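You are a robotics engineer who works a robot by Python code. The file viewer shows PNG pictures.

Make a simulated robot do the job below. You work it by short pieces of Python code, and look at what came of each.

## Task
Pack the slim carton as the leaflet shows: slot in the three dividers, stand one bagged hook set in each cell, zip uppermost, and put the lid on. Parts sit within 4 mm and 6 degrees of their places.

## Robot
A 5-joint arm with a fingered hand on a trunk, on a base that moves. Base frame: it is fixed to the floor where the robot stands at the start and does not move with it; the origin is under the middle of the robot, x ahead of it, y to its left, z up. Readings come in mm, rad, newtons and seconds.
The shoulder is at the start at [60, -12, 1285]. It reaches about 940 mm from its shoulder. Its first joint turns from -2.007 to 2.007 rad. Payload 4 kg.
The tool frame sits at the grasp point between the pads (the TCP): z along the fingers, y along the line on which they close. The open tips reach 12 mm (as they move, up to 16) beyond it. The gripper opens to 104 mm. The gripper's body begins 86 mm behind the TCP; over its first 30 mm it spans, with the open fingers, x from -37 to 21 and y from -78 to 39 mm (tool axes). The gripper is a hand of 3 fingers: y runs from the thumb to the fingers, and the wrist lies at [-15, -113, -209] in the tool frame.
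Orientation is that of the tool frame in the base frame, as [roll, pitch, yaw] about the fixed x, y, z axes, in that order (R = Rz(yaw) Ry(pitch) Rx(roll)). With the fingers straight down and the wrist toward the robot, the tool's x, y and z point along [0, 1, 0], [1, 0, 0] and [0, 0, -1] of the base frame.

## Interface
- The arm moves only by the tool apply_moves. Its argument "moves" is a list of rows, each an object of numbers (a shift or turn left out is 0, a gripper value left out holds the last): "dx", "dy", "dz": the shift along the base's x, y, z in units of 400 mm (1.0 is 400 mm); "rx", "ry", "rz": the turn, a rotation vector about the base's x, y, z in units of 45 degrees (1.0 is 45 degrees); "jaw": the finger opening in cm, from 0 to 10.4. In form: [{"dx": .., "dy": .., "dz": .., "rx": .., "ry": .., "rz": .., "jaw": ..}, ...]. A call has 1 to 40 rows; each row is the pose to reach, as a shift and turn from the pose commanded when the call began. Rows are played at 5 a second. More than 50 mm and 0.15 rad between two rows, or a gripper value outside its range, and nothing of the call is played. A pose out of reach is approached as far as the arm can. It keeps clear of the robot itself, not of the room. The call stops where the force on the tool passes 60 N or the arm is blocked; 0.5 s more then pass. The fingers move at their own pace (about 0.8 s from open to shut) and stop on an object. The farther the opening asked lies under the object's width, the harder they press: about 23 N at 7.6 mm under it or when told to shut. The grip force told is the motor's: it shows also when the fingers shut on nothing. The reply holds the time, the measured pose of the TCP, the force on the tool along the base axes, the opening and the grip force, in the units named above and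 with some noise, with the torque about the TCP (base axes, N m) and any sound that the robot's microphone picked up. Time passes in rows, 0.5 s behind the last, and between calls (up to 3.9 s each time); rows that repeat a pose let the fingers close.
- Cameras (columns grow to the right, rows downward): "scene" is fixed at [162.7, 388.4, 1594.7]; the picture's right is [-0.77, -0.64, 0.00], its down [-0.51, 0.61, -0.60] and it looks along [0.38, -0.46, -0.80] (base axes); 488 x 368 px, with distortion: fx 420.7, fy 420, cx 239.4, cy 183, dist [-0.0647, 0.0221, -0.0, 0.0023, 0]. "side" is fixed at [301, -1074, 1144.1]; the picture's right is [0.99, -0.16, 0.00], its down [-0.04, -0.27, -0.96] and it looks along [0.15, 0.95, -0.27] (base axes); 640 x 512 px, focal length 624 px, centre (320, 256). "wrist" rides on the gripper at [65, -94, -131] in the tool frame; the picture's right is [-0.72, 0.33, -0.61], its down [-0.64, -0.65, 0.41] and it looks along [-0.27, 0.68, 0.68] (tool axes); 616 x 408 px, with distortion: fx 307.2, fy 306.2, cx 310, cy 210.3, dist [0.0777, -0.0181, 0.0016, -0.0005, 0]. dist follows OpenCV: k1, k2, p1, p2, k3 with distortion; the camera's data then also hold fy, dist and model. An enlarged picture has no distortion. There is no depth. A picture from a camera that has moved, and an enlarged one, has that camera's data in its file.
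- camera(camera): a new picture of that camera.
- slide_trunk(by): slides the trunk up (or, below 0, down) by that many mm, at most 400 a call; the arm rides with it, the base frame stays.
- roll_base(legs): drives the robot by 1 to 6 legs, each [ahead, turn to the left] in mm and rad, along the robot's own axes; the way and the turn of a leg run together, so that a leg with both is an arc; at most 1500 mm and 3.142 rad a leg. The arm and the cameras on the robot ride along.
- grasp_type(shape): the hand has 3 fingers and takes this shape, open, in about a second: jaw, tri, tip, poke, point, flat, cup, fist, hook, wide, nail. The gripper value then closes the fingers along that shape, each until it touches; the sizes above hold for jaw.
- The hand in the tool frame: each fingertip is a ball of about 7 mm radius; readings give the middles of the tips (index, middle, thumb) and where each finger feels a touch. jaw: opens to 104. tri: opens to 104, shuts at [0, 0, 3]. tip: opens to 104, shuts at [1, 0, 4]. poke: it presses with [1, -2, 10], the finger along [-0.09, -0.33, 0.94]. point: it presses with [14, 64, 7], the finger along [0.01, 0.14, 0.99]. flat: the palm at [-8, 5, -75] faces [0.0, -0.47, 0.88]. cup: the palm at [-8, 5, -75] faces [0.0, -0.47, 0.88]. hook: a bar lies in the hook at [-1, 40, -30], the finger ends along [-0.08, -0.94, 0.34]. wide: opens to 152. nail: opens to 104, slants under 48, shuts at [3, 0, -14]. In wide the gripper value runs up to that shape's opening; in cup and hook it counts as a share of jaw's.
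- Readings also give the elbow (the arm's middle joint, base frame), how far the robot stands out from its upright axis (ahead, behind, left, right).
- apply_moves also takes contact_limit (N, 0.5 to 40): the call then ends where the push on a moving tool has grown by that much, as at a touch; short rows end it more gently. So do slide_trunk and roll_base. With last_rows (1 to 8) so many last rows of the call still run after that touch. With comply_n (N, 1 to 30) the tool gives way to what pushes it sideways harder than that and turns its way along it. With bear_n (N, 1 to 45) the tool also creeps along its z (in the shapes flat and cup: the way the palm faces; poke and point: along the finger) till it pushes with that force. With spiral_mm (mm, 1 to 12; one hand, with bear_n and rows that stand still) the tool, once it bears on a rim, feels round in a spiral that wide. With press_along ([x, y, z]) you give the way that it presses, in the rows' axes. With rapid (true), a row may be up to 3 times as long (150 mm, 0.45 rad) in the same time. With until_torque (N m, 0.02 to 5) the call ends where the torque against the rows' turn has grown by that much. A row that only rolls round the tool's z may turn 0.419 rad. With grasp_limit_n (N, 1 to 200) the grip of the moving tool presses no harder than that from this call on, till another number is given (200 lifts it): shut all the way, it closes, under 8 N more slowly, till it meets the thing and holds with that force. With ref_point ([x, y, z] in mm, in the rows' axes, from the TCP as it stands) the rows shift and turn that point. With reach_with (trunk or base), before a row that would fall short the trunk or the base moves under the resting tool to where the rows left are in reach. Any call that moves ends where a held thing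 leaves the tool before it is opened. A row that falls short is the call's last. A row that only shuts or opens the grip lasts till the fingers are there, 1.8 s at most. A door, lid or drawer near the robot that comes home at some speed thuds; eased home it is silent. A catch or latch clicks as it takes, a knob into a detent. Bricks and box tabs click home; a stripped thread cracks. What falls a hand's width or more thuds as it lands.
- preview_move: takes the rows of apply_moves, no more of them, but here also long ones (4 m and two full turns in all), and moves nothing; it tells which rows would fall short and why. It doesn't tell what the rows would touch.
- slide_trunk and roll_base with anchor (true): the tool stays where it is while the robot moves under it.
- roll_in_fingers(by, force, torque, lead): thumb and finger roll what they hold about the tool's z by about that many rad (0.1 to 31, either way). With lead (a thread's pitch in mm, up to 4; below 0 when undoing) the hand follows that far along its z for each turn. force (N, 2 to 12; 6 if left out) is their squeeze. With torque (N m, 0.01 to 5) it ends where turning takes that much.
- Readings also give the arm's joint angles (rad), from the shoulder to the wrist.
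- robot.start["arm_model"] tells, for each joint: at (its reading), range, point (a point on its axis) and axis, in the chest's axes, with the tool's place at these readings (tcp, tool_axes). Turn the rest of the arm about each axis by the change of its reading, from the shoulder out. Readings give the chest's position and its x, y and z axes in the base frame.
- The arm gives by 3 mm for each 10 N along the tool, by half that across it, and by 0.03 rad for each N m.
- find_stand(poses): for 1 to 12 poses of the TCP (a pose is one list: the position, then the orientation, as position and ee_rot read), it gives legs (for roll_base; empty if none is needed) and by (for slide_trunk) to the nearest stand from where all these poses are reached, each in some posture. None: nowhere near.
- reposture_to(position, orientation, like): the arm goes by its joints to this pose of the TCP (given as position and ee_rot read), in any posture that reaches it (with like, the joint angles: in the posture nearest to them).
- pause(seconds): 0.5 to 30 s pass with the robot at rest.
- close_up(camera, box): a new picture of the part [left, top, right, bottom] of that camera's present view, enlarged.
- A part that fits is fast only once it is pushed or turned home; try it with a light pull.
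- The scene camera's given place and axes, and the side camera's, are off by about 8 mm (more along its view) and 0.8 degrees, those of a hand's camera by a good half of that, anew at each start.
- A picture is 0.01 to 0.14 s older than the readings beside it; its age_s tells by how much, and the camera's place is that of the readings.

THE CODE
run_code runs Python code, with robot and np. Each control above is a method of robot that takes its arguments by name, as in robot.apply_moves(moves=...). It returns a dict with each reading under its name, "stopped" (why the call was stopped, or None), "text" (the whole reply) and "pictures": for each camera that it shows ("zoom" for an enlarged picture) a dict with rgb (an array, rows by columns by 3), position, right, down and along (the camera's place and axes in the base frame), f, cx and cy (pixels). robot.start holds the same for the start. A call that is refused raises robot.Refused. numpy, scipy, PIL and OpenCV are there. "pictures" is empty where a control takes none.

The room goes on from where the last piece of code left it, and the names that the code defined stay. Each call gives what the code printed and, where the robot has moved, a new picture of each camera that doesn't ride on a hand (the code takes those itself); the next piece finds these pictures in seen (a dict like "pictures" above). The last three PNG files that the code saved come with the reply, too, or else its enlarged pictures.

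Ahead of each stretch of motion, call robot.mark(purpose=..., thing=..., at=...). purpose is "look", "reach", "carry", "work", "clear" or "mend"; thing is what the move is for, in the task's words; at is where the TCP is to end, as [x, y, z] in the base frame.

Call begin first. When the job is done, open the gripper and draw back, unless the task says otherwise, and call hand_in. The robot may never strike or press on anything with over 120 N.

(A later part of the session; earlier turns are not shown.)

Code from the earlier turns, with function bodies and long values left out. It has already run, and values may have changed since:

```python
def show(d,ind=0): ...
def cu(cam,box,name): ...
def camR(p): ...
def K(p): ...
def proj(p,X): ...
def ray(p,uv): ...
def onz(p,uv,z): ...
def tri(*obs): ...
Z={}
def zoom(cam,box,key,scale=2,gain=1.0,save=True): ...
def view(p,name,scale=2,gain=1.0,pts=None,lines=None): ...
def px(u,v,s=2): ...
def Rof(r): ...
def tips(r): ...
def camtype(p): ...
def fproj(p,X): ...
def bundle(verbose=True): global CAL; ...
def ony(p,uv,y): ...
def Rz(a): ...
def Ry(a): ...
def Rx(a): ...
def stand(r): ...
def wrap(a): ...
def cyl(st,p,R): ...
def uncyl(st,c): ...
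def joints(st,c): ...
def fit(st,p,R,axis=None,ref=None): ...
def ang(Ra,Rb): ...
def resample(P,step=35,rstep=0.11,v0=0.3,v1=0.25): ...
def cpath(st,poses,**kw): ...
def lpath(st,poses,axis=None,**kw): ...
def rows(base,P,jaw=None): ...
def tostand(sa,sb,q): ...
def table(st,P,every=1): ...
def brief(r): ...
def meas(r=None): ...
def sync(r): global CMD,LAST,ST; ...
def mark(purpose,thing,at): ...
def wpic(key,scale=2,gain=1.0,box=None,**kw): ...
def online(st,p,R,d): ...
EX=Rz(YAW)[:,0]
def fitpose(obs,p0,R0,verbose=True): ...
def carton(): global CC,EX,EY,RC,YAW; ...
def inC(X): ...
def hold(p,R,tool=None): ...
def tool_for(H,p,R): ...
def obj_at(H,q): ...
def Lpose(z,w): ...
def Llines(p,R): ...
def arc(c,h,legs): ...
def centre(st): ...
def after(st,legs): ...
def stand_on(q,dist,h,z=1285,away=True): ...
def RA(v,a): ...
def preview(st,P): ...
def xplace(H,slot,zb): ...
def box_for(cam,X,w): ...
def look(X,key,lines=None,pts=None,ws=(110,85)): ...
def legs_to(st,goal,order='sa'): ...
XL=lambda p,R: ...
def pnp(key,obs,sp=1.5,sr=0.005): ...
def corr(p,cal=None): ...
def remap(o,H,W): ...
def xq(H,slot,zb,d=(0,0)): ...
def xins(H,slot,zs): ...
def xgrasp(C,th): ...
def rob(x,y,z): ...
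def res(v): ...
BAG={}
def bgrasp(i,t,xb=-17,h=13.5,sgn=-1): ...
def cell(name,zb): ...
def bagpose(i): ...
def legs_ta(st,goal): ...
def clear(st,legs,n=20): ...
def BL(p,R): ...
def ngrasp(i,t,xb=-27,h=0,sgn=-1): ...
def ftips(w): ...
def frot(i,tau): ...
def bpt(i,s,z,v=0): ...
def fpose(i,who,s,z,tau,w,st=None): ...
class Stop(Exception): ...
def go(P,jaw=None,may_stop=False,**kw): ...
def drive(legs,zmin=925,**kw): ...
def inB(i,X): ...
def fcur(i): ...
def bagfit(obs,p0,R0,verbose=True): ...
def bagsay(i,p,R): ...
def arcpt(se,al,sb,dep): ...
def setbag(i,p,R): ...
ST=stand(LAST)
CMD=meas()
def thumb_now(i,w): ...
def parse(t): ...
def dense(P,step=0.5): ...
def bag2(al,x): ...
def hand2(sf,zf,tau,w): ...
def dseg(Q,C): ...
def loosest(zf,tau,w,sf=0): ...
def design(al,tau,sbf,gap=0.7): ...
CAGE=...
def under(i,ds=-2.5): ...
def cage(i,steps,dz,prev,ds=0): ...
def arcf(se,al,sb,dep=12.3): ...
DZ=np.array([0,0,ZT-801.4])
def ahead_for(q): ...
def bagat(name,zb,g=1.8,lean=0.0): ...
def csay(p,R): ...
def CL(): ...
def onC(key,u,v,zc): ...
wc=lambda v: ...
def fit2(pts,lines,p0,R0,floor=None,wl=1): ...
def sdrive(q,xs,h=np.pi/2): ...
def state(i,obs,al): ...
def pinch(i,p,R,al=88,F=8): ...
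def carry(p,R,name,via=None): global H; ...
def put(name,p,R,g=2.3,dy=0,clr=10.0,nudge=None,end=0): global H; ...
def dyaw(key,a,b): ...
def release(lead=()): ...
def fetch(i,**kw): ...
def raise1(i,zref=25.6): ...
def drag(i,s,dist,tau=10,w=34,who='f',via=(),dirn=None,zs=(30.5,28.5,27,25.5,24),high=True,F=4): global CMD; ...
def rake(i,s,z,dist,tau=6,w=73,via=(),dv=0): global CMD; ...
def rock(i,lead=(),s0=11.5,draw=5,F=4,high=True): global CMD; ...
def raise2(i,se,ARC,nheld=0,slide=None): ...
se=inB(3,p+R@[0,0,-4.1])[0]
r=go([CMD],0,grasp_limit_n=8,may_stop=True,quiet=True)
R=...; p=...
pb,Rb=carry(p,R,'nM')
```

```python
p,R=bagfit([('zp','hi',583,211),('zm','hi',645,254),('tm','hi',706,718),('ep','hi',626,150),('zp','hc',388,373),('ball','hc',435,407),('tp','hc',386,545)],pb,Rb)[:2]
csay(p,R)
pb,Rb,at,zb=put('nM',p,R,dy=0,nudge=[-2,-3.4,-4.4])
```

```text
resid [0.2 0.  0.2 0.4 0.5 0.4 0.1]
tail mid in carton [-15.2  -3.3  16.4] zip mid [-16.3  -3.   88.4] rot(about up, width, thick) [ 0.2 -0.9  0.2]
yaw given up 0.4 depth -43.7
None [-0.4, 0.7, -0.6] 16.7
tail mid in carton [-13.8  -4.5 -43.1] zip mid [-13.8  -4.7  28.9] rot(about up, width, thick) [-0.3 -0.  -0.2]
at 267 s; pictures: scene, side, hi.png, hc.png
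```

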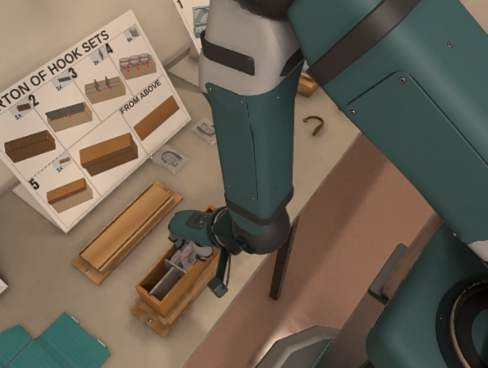

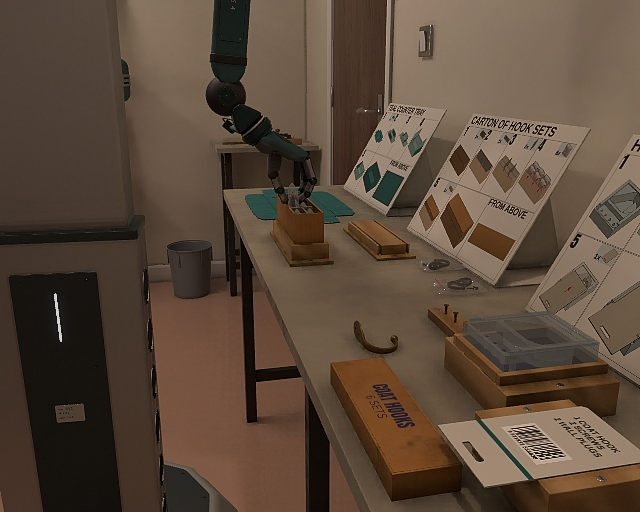

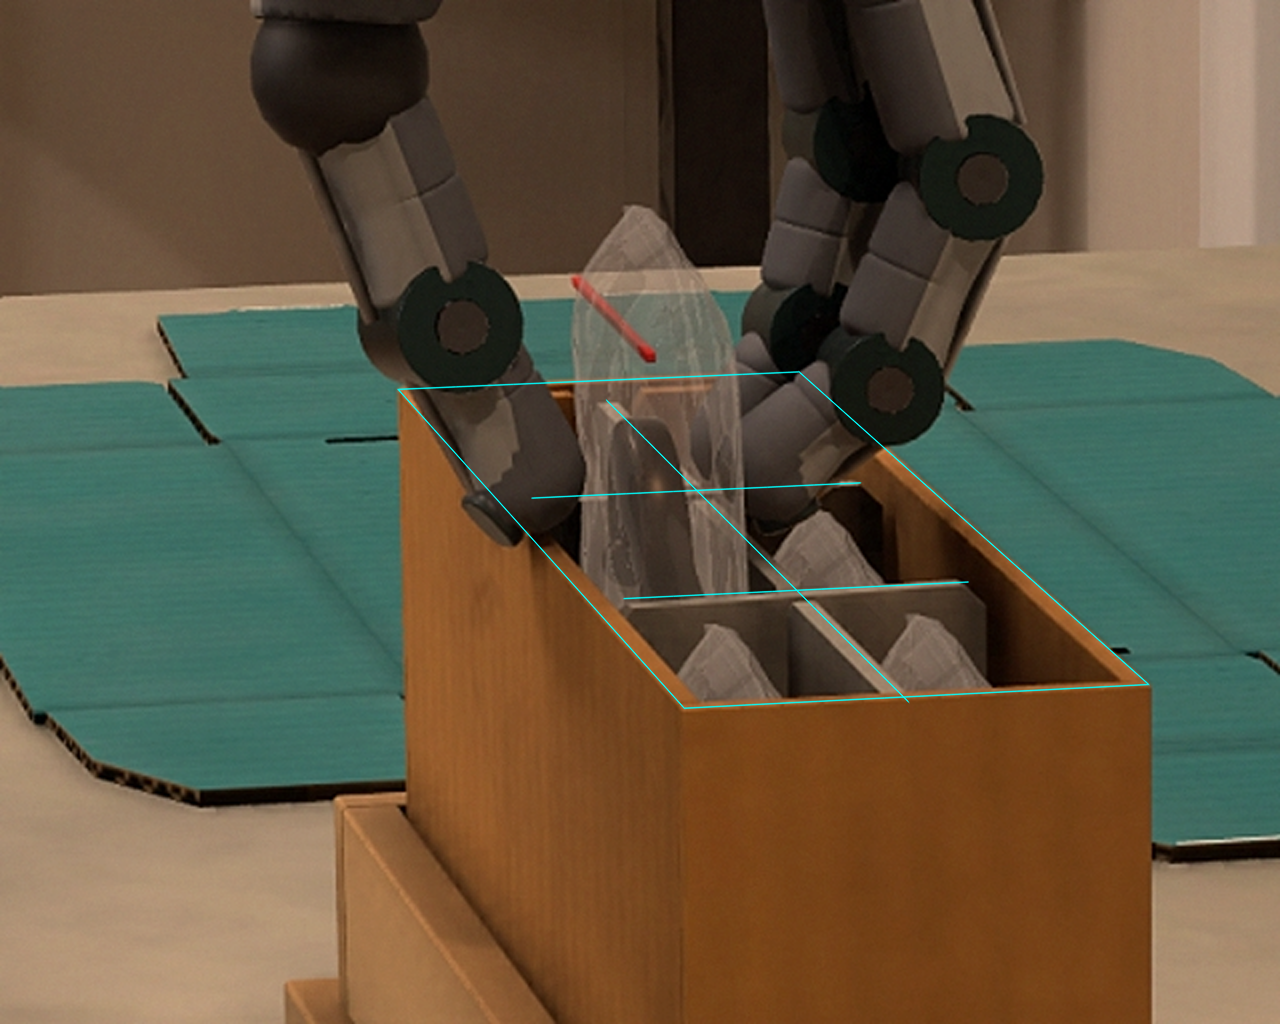

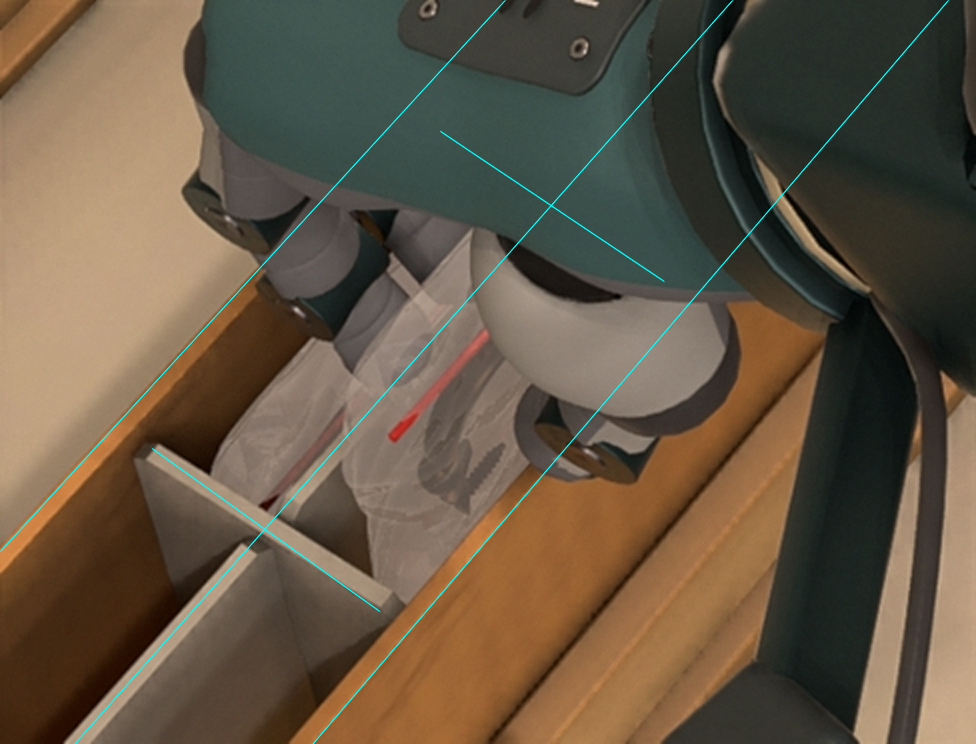

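```python
zoom('side',box_for('side',wc([0,-34,-2]),40),'k',save=False); view(corr(Z['k']),'k',2,2.0)
dyaw('hi',(630,605),(967,584)); dyaw('hc',(152,448),(388,600))
p,R=fit2([('zp','hi',576,280),('zm','hi',651,358),('ep','hi',625,205),('zp','hc',393,439),('ball','hc',443,476)],[('z','hc',486,335)],pb,Rb); csay(p,R)
```

```text
[ 21.5 -34.4  -1.8] [-22.  -37.2  -1.8] yaw 3.7 y at middle -35.8
[21.9 33.8 -1.8] [-22.   31.8  -1.8] yaw 2.6 y at middle 32.8
res [-0.1  0.1 -0.1 -0.1 -0.   0.1  0.1 -0.2 -0.1  0.1  0.1]
tail mid in carton [-13.5  -4.4 -43.4] zip mid [-14.9  -5.1  28.6] rot(about up, width, thick) [-0.1 -1.2 -0.6]
at 267 s; pictures: k.png
```

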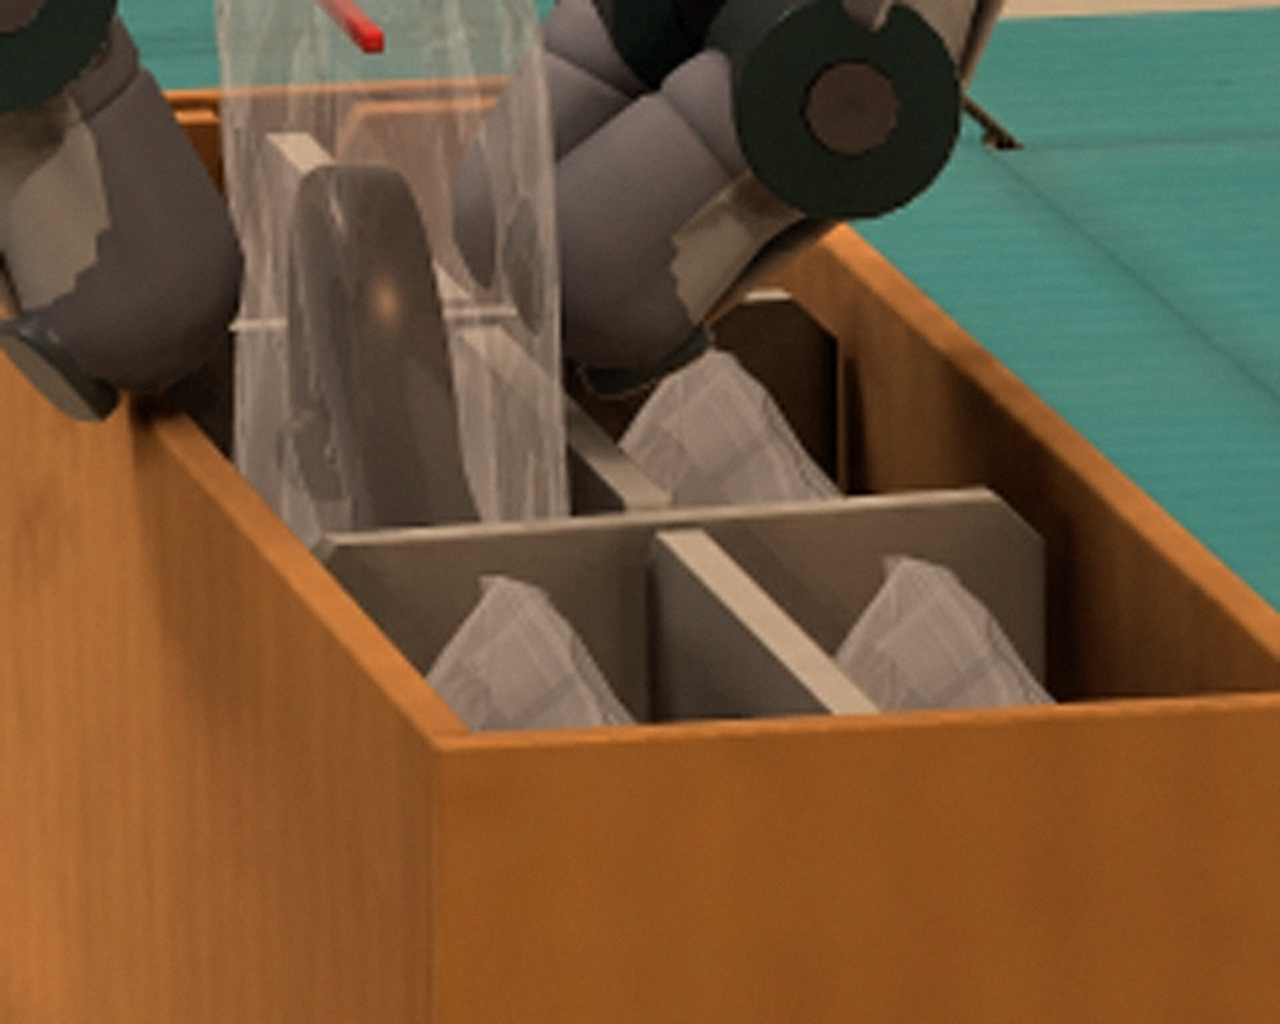

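```python
dyaw('k',(326,540),(990,494))
q=at(zb,-2.2)[:2]
release([(q[0]-EX*0.7,q[1])])
look(wc([0,-15,-8]),'h',ws=(70,85))
wpic('hw',2,1.5,box=[150,200,400,400])
```

```text
[ 20.6 -33.7  -1.8] [-22.5 -37.9  -1.8] yaw 5.5 y at middle -35.7
None [0.0, 0.0, 0.6] None
at 270 s; pictures: scene, side, hi.png, hc.png, hw.png
```

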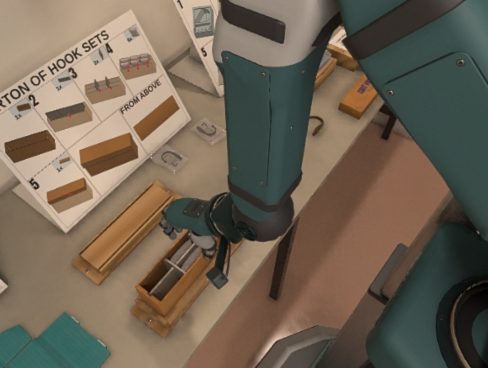

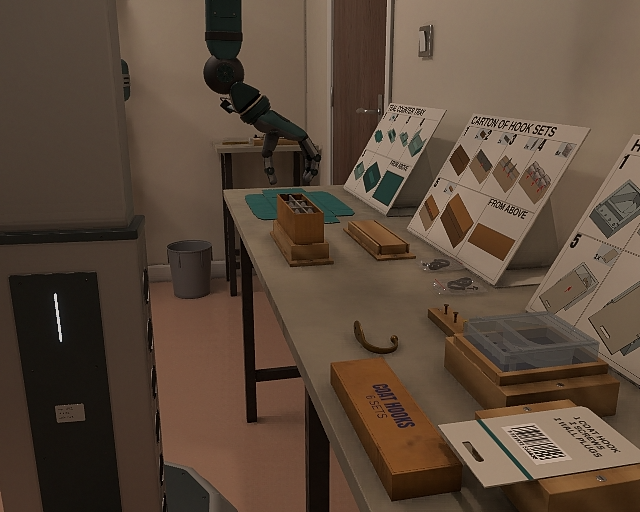

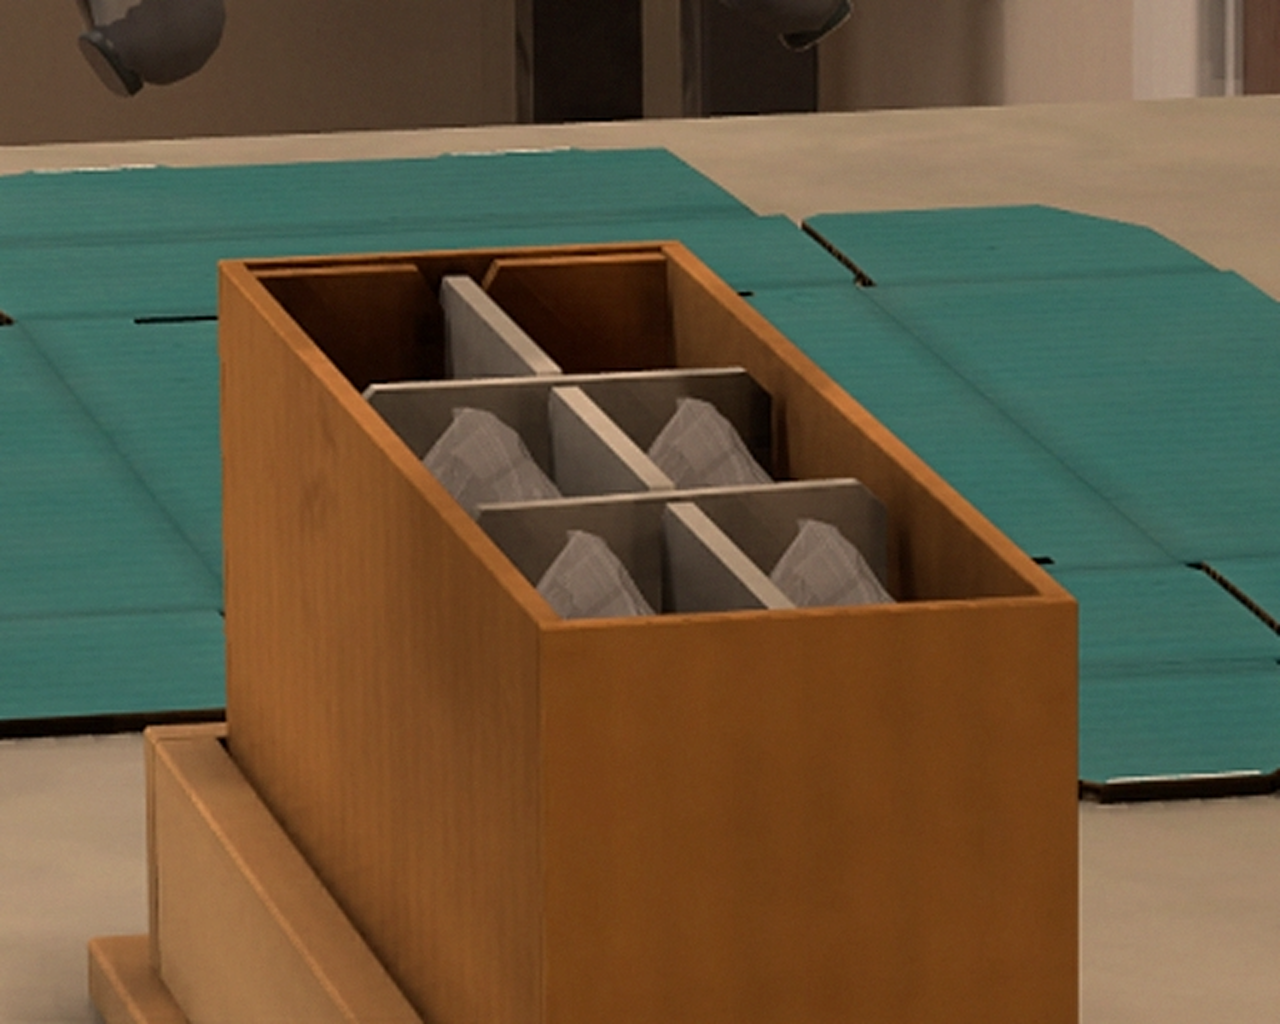

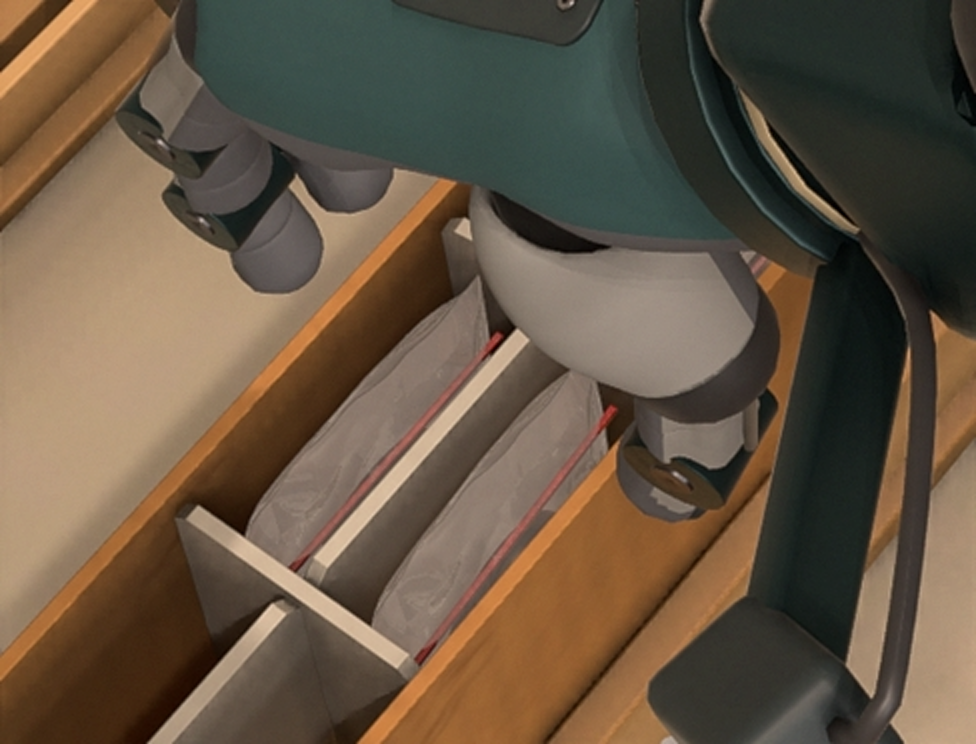

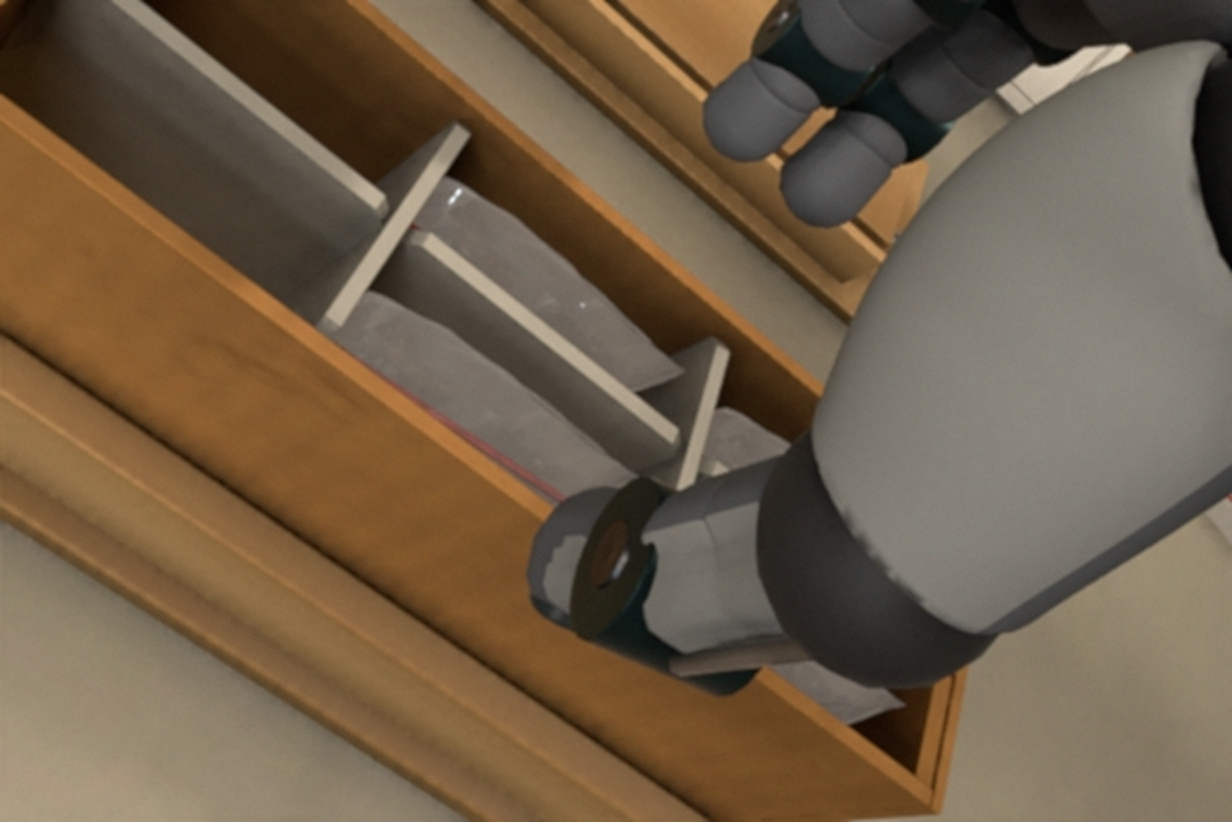

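```python
LX=np.array([741.2,25.4,812.6]); LN=Rz(np.radians(3.5))@np.array([-np.sin(np.radians(60)),0,0.5])
def leafgap(q,w):
    out=[]
    for f in ftips(w)[:2]:
        for d,rad in (([0,0,0],7),([0,3,7],3),([0,12.1,-13.9],8.5),([0,16.5,-42],8.5),([0,5,-75],12)):
            out.append((q[0]+q[1]@(f+d)-DZ-LX)@LN-rad)
    return np.round(out,1)
q=fpose(5,'f',20,30,np.radians(6),50); d=ahead_for(q); st2=after(ST,[[d,0]]); print(d,st2)
q=fpose(5,'f',73,22.3,np.radians(-5),73,st2); print(leafgap(q,73),cyl(st2,*q)[0]); assert leafgap(q,73).min()>3
preview(st2,[fpose(5,'f',73,52,np.radians(-5),73,st2),q])
mark('reach','bagged hook set',q[0])
drive([[d,0]])
look(wc([0,-15,-8]),'m',ws=(70,85))
rake(5,73,22.3,56,tau=-5)
look(np.array([660,-5,820.]),'h',ws=(120,90))
```

```text
-208.15105156933745 [  28.748  -70.651 1285.252    1.569]
[ 8.1  5.6  4.6 17.2 42.   7.8  5.3  4.3 16.9 41.7] [   0.08   531.649 1020.303    2.409   -0.   ]
2 lead rows; every row is in reach
{'stopped': None, 'time': 271.8, 'position': [440.7, -32.8, 948.3], 'ee_rot': [3.08, 0.022, 1.657], 'force': [-0.9, 0.6, -0.2], 'wrist_torque': [-0.04, -0.01, 0.01], 'opening': 53.9, 'finger_force': 0.1, 'fingertips': [[6.3, 33.4, 4.5], [-10.6, 33.3, 4.4], [-0.3, -35.4, 2.5]], 'joint angles': [1.506, 0.752, 0.0, 2.423, 0.0, -0.74, -0.031], 'robot x, y, heading': [30.3, -134.6, 1.569], 'chest position': [28.6, -133.4, 1286.0]}
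   {'stops so far': 1}
stand [  28.774  -73.4   1285.976    1.568] [286.0, 286.0, 326.0, 476.0]
hover [array([71.2,  6.1, 31.6]), array([ 71.1, -11. ,  30.8]), array([-15.9,  -0.8,  24.5])]
None [0.5, -0.3, 2.5] [[4.8, 40.9, 9.2], [-11.0, 41.3, 9.1], None] [array([72. ,  5.7, 26.4]), array([ 72.8, -11.1,  25.7]), array([-15.1,  -1.3,  18.9])]
None [0.3, -0.1, 1.9] [[6.0, 40.7, 9.1], [-11.4, 40.2, 8.8], None] [array([15.4,  5.6, 25.5]), array([ 15.4, -11.8,  25.2]), array([-72.5,  -1.8,  17.9])]
at 277 s; pictures: scene, side, mc.png, hi.png, hc.png
```

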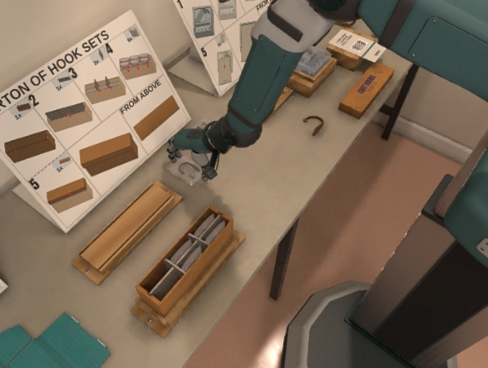

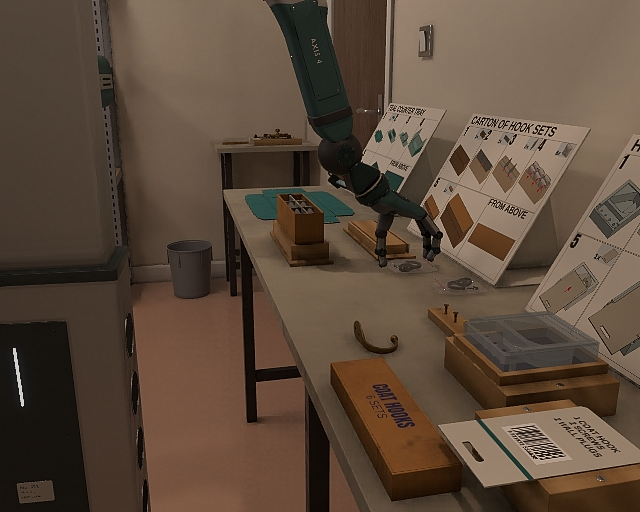

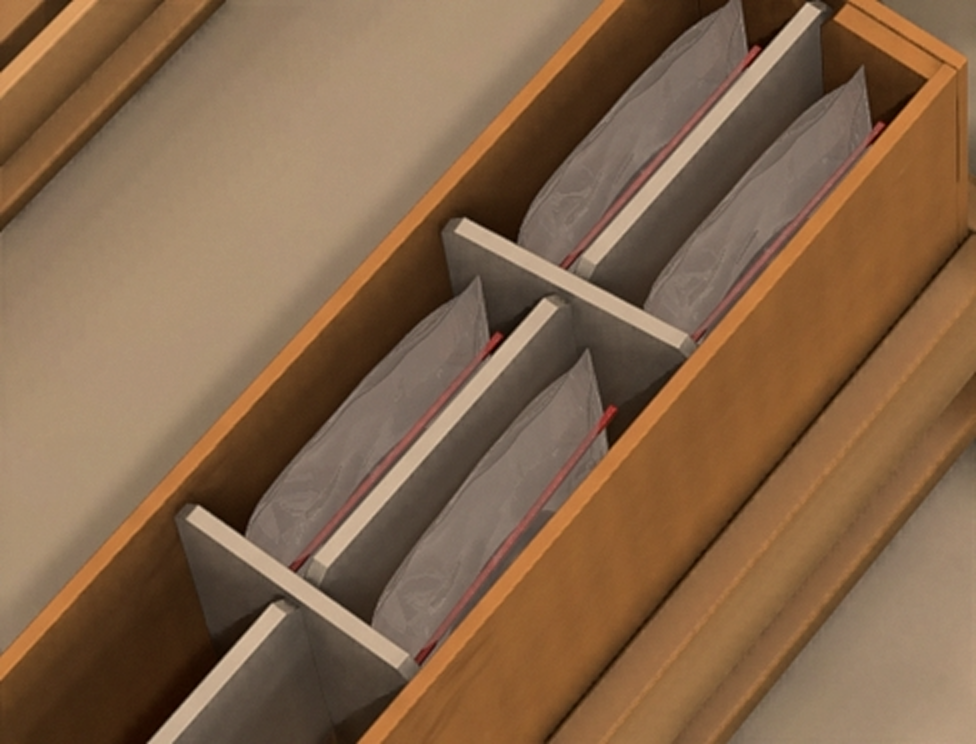

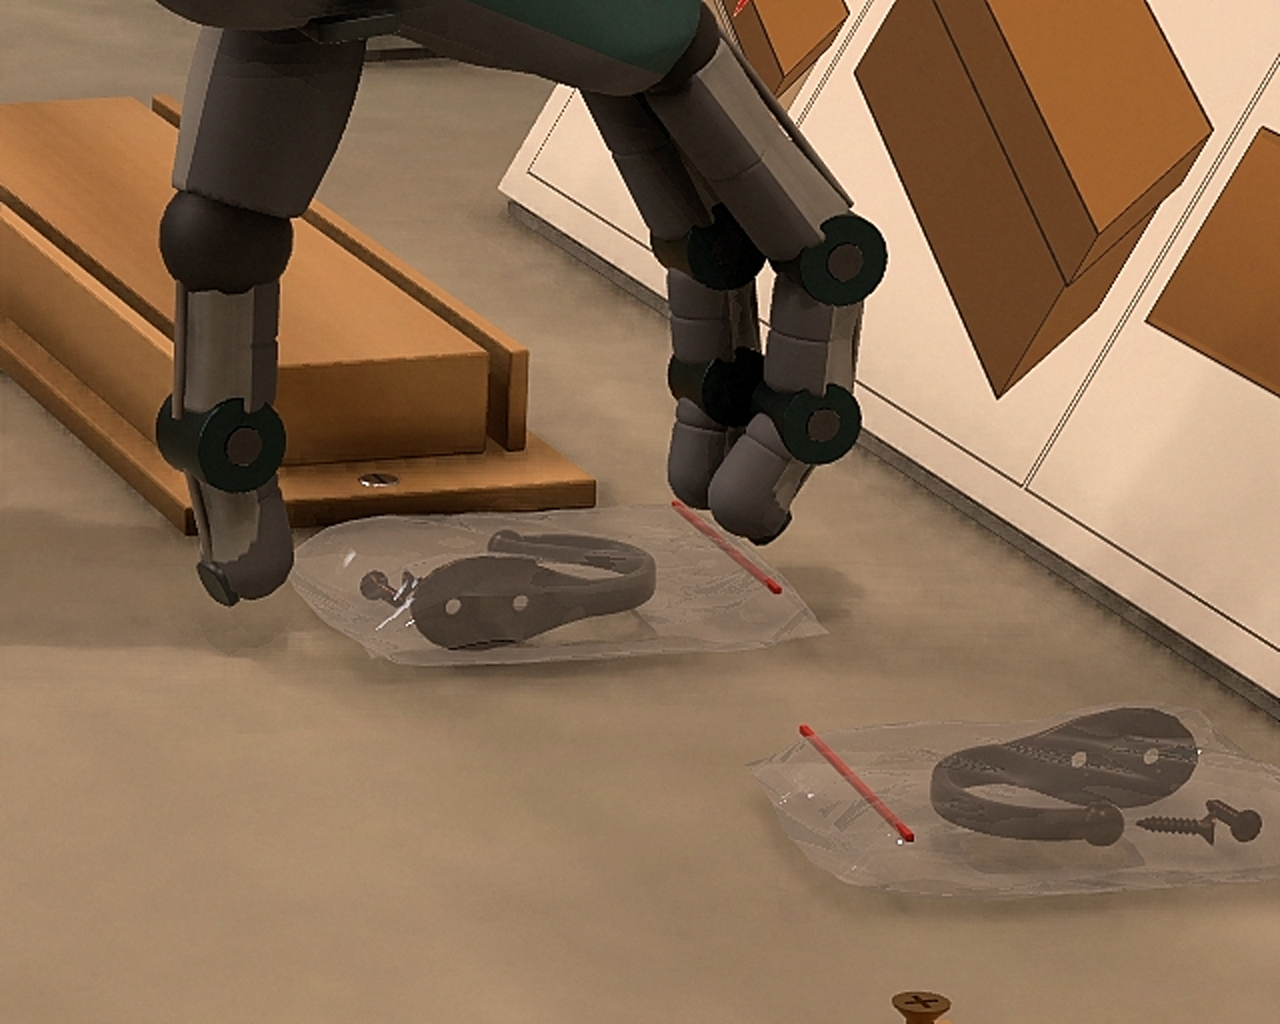

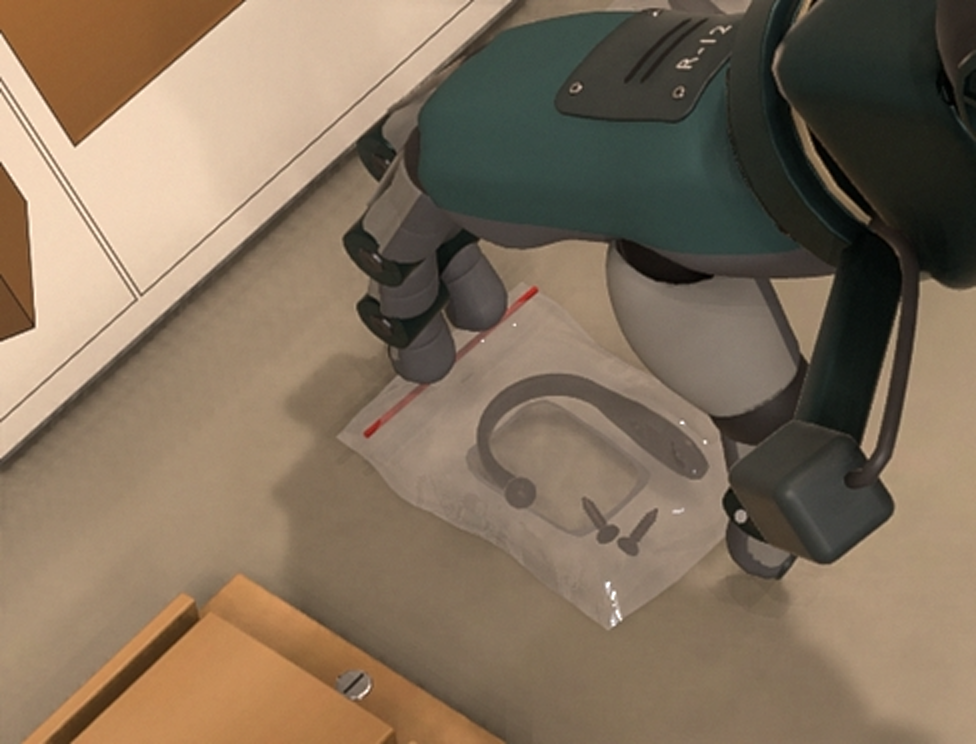

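```python
p5,R5=bagfit([('zp','hi',674,504),('zm','hi',778,590),('ball','hi',505,543),('tm','hi',376,659),('em','hi',829,632),('zp','hc',366,436),('zm','hc',537,290),('ball','hc',520,492),('tp','hc',611,630),('ep','hc',336,437)],*bagpose(5))[:2]
setbag(5,p5,R5); print(np.degrees(fit(ST,*fpose(5,'t',11,26,np.radians(6),73),axis=BAG[5][1][:,0])[2]))
dyaw('mc',(458,224),(686,343)); dyaw('mc',(193,511),(405,659)); dyaw('mi',(481,508),(855,482))
for nm,pts,ls in [('fR',[('zm','mc',758,47),('ep','mi',800,519)],[('z','mc',562,267),('e','mi',885,600)]),
 ('nR',[('zm','mc',881,123),('em','mc',863,66),('ep','mi',569,530)],[('z','mc',694,340),('e','mi',648,614)]),
 ('fM',[('zm','mc',499,335),('em','mc',479,276),('ep','mi',679,397)],[('z','mc',292,569),('e','mi',765,482)]),
 ('nM',[('zm','mc',613,409),('em','mc',587,347),('ep','mi',455,407)],[('z','mc',419,661),('e','mi',553,496)])]:
    pb,Rb=bagat(nm,-85,2); p,R=fit2(pts,ls,pb-DZ,Rb,floor=-85.5); print(nm,end=' '); csay(p,R)
```

```text
resid [0.3 0.1 0.7 0.5 0.2 0.3 0.7 0.1 0.2 0.2]
bag 5 tail [602.9  -6.8 810.7] zip mid [674.9  -4.6 810.8] yaw 1.7 rise 0.1
1.8147529875477526
[ 21.  -31.   -1.8] [-22.9 -35.8  -1.8] yaw 6.3 y at middle -33.3
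[21.6 33.5 -1.8] [-21.7  33.   -1.8] yaw 0.6 y at middle 33.3
[ 20.4 -32.7  -1.8] [-22.1 -36.8  -1.8] yaw 5.6 y at middle -34.7
res [-0.   0.   0.1 -0.1 -0.2  0.   0. ]
fR tail mid in carton [ 14.4 -66.9 -85.2] zip mid [  9.7 -65.8 -13.4] rot(about up, width, thick) [-0.2 -3.8  0.8]
res [ 0.1  0.3 -0.1 -0.3 -0.  -0.   0.  -0.  -0. ]
nR tail mid in carton [-12.7 -68.  -84.8] zip mid [-16.6 -65.6 -12.9] rot(about up, width, thick) [-1.  -3.2  1.9]
res [ 0.1  0.2 -0.1 -0.2  0.   0.  -0.1  0.   0.1]
fM tail mid in carton [ 14.4   2.4 -85.1] zip mid [ 10.    3.5 -13.3] rot(about up, width, thick) [-0.4 -3.5  0.8]
res [-0.1  0.   0.1  0.   0.   0.  -0.1  0.3 -0.1]
nM tail mid in carton [-14.8   3.3 -85.4] zip mid [-15.    2.8 -13.4] rot(about up, width, thick) [ 3.4 -0.1 -0.4]
at 277 s; pictures: none, as the robot has not moved
```

```python
print(thumb_now(5,73),leafgap(fpose(5,'t',11.5,26,np.radians(6),73,ST),73))
mark('reach','bagged hook set',fpose(5,'t',11.5,26,np.radians(6),73,ST)[0])
rock(5,lead=[fpose(5,'t',-12,30,np.radians(-1.5),73,ST),fpose(5,'t',2,35,np.radians(4),73,ST)],high=False)
look(bpt(5,40,15),'h')
```

```text
[-14.185  -4.455  15.803] [31.  29.4 24.1 31.6 52.  31.3 29.7 24.4 31.8 52.2]
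hover [10.793  0.006 32.653]
touch at [10.957 -0.557 26.243] [-0.1, -0.9, 1.5] [None, None, [0.1, -43.9, 9.8]] [0.3, -45.6, 3.7]
rocked [ 5.542 -1.096 26.031] [0.3, -0.2, 2.3] [None, None, [0.0, -42.3, 9.0]] [-0.2, -44.1, 3.2]
at 282 s; pictures: scene, side, hi.png, hc.png
```

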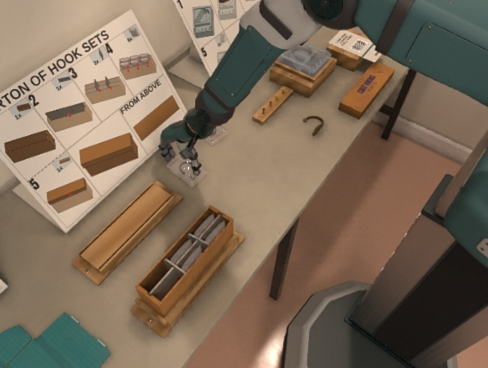

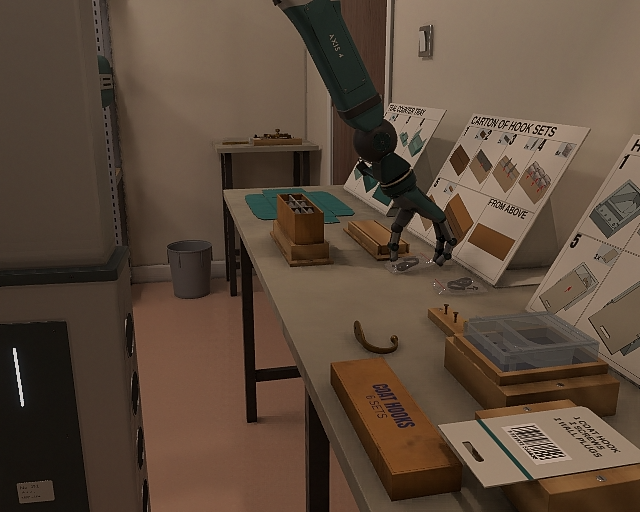

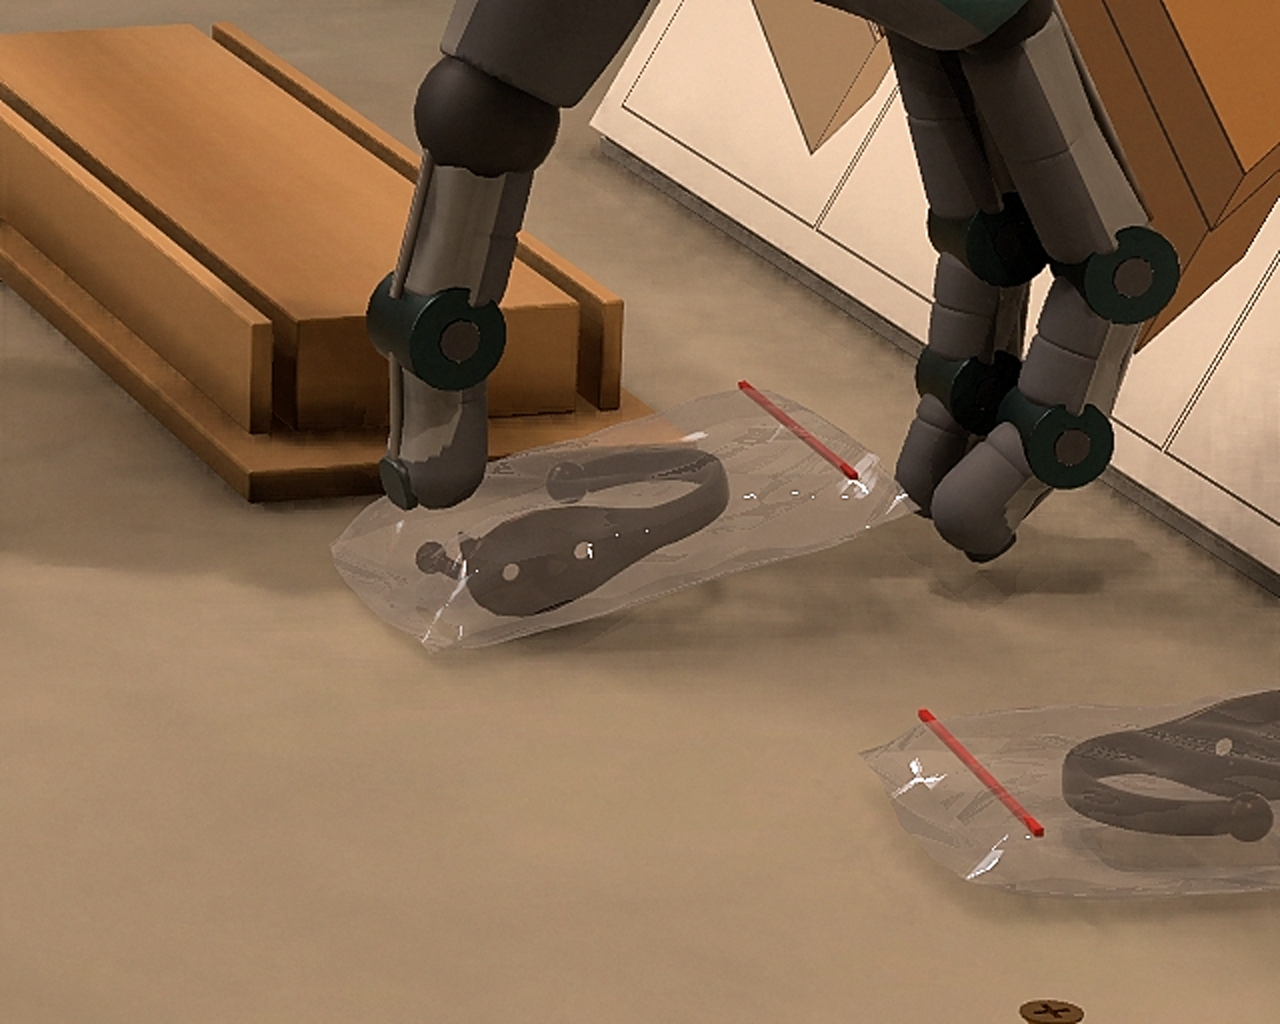

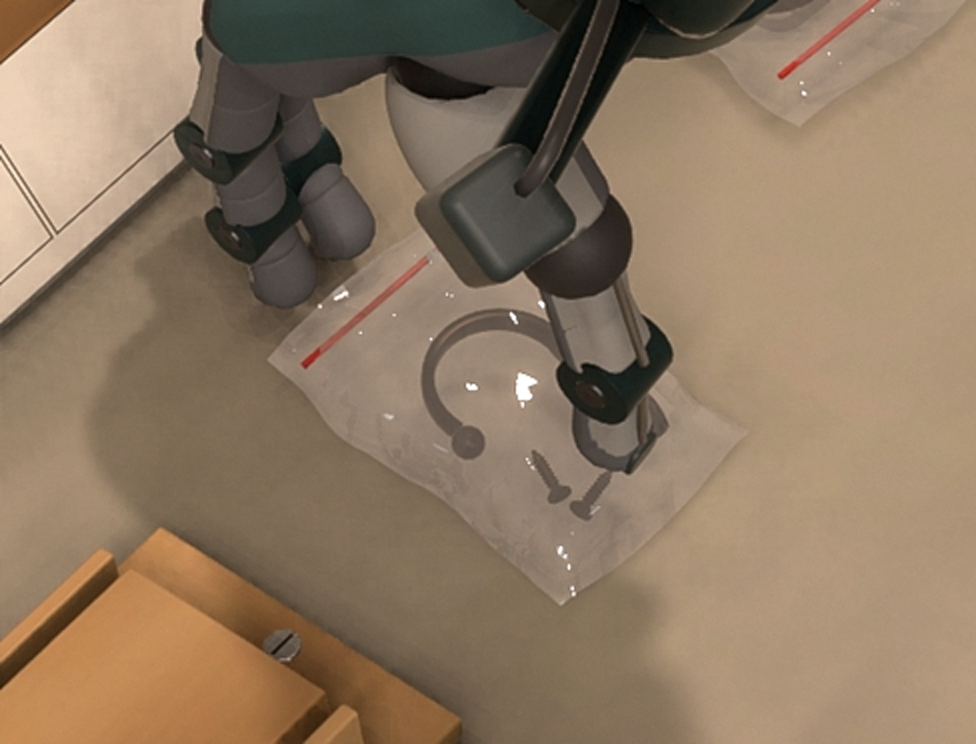

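```python
p,R=state(5,[('zp','hi',741,383),('zm','hi',856,476),('ball','hi',566,482),('tp','hi',331,548),('tm','hi',430,656),('em','hi',916,510),
('zp','hc',304,365),('ball','hc',467,441),('tp','hc',562,606),('ep','hc',268,358),('tm','hc',746,433)],12)
al=np.degrees(np.arcsin(R[2,0])); assert al>9
def raise1(i,zref=25.6,ds=None):
    t0=thumb_now(i,73); ds=min(0,6.6-t0[0]) if ds is None else ds
    P,J,t0=under(i,ds=ds); dz=t0[2]-zref
    P2,J2=cage(i,CAGE[:5],dz,P[-1],ds=t0[0]+ds-6.6)
    mark('work','bagged hook set',P2[-1][0])
    r=go(P+P2,J+J2,grasp_limit_n=4,may_stop=True,quiet=True)
    print(r['stopped'],r['opening'],r['finger_force'],r['force'],[inB(i,t).round(1) for t in tips(r)],r.get('touch'))
    look(bpt(i,35,25),'h')
raise1(5,25.6,ds=-min(2,max(0,(16-al)*0.42)))
```

```text
resid [0.7 0.3 0.3 0.5 0.7 0.9 0.5 0.5 0.7 0.8 0.2]
tail edge [-2.9  1.5  4.1] zip edge [75.7  2.3 23.4] rise 13.7 width axis [-0.01   1.     0.003]
tips in bag [array([95.7,  4.5, -4.2]), array([ 95.3, -13.4,  -4.2]), array([14. , -1.6, 26.2])]
None 35.7 4.0 [-0.9, 0.4, 0.8] [array([52.7,  8.4, 21.4]), array([54.7, -9.1, 22.9]), array([ 7.4,  1.9, 30.8])] [[7.0, 28.3, -17.4], None, [0.4, -15.4, 8.0]]
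at 286 s; pictures: scene, side, hi.png, hc.png
```

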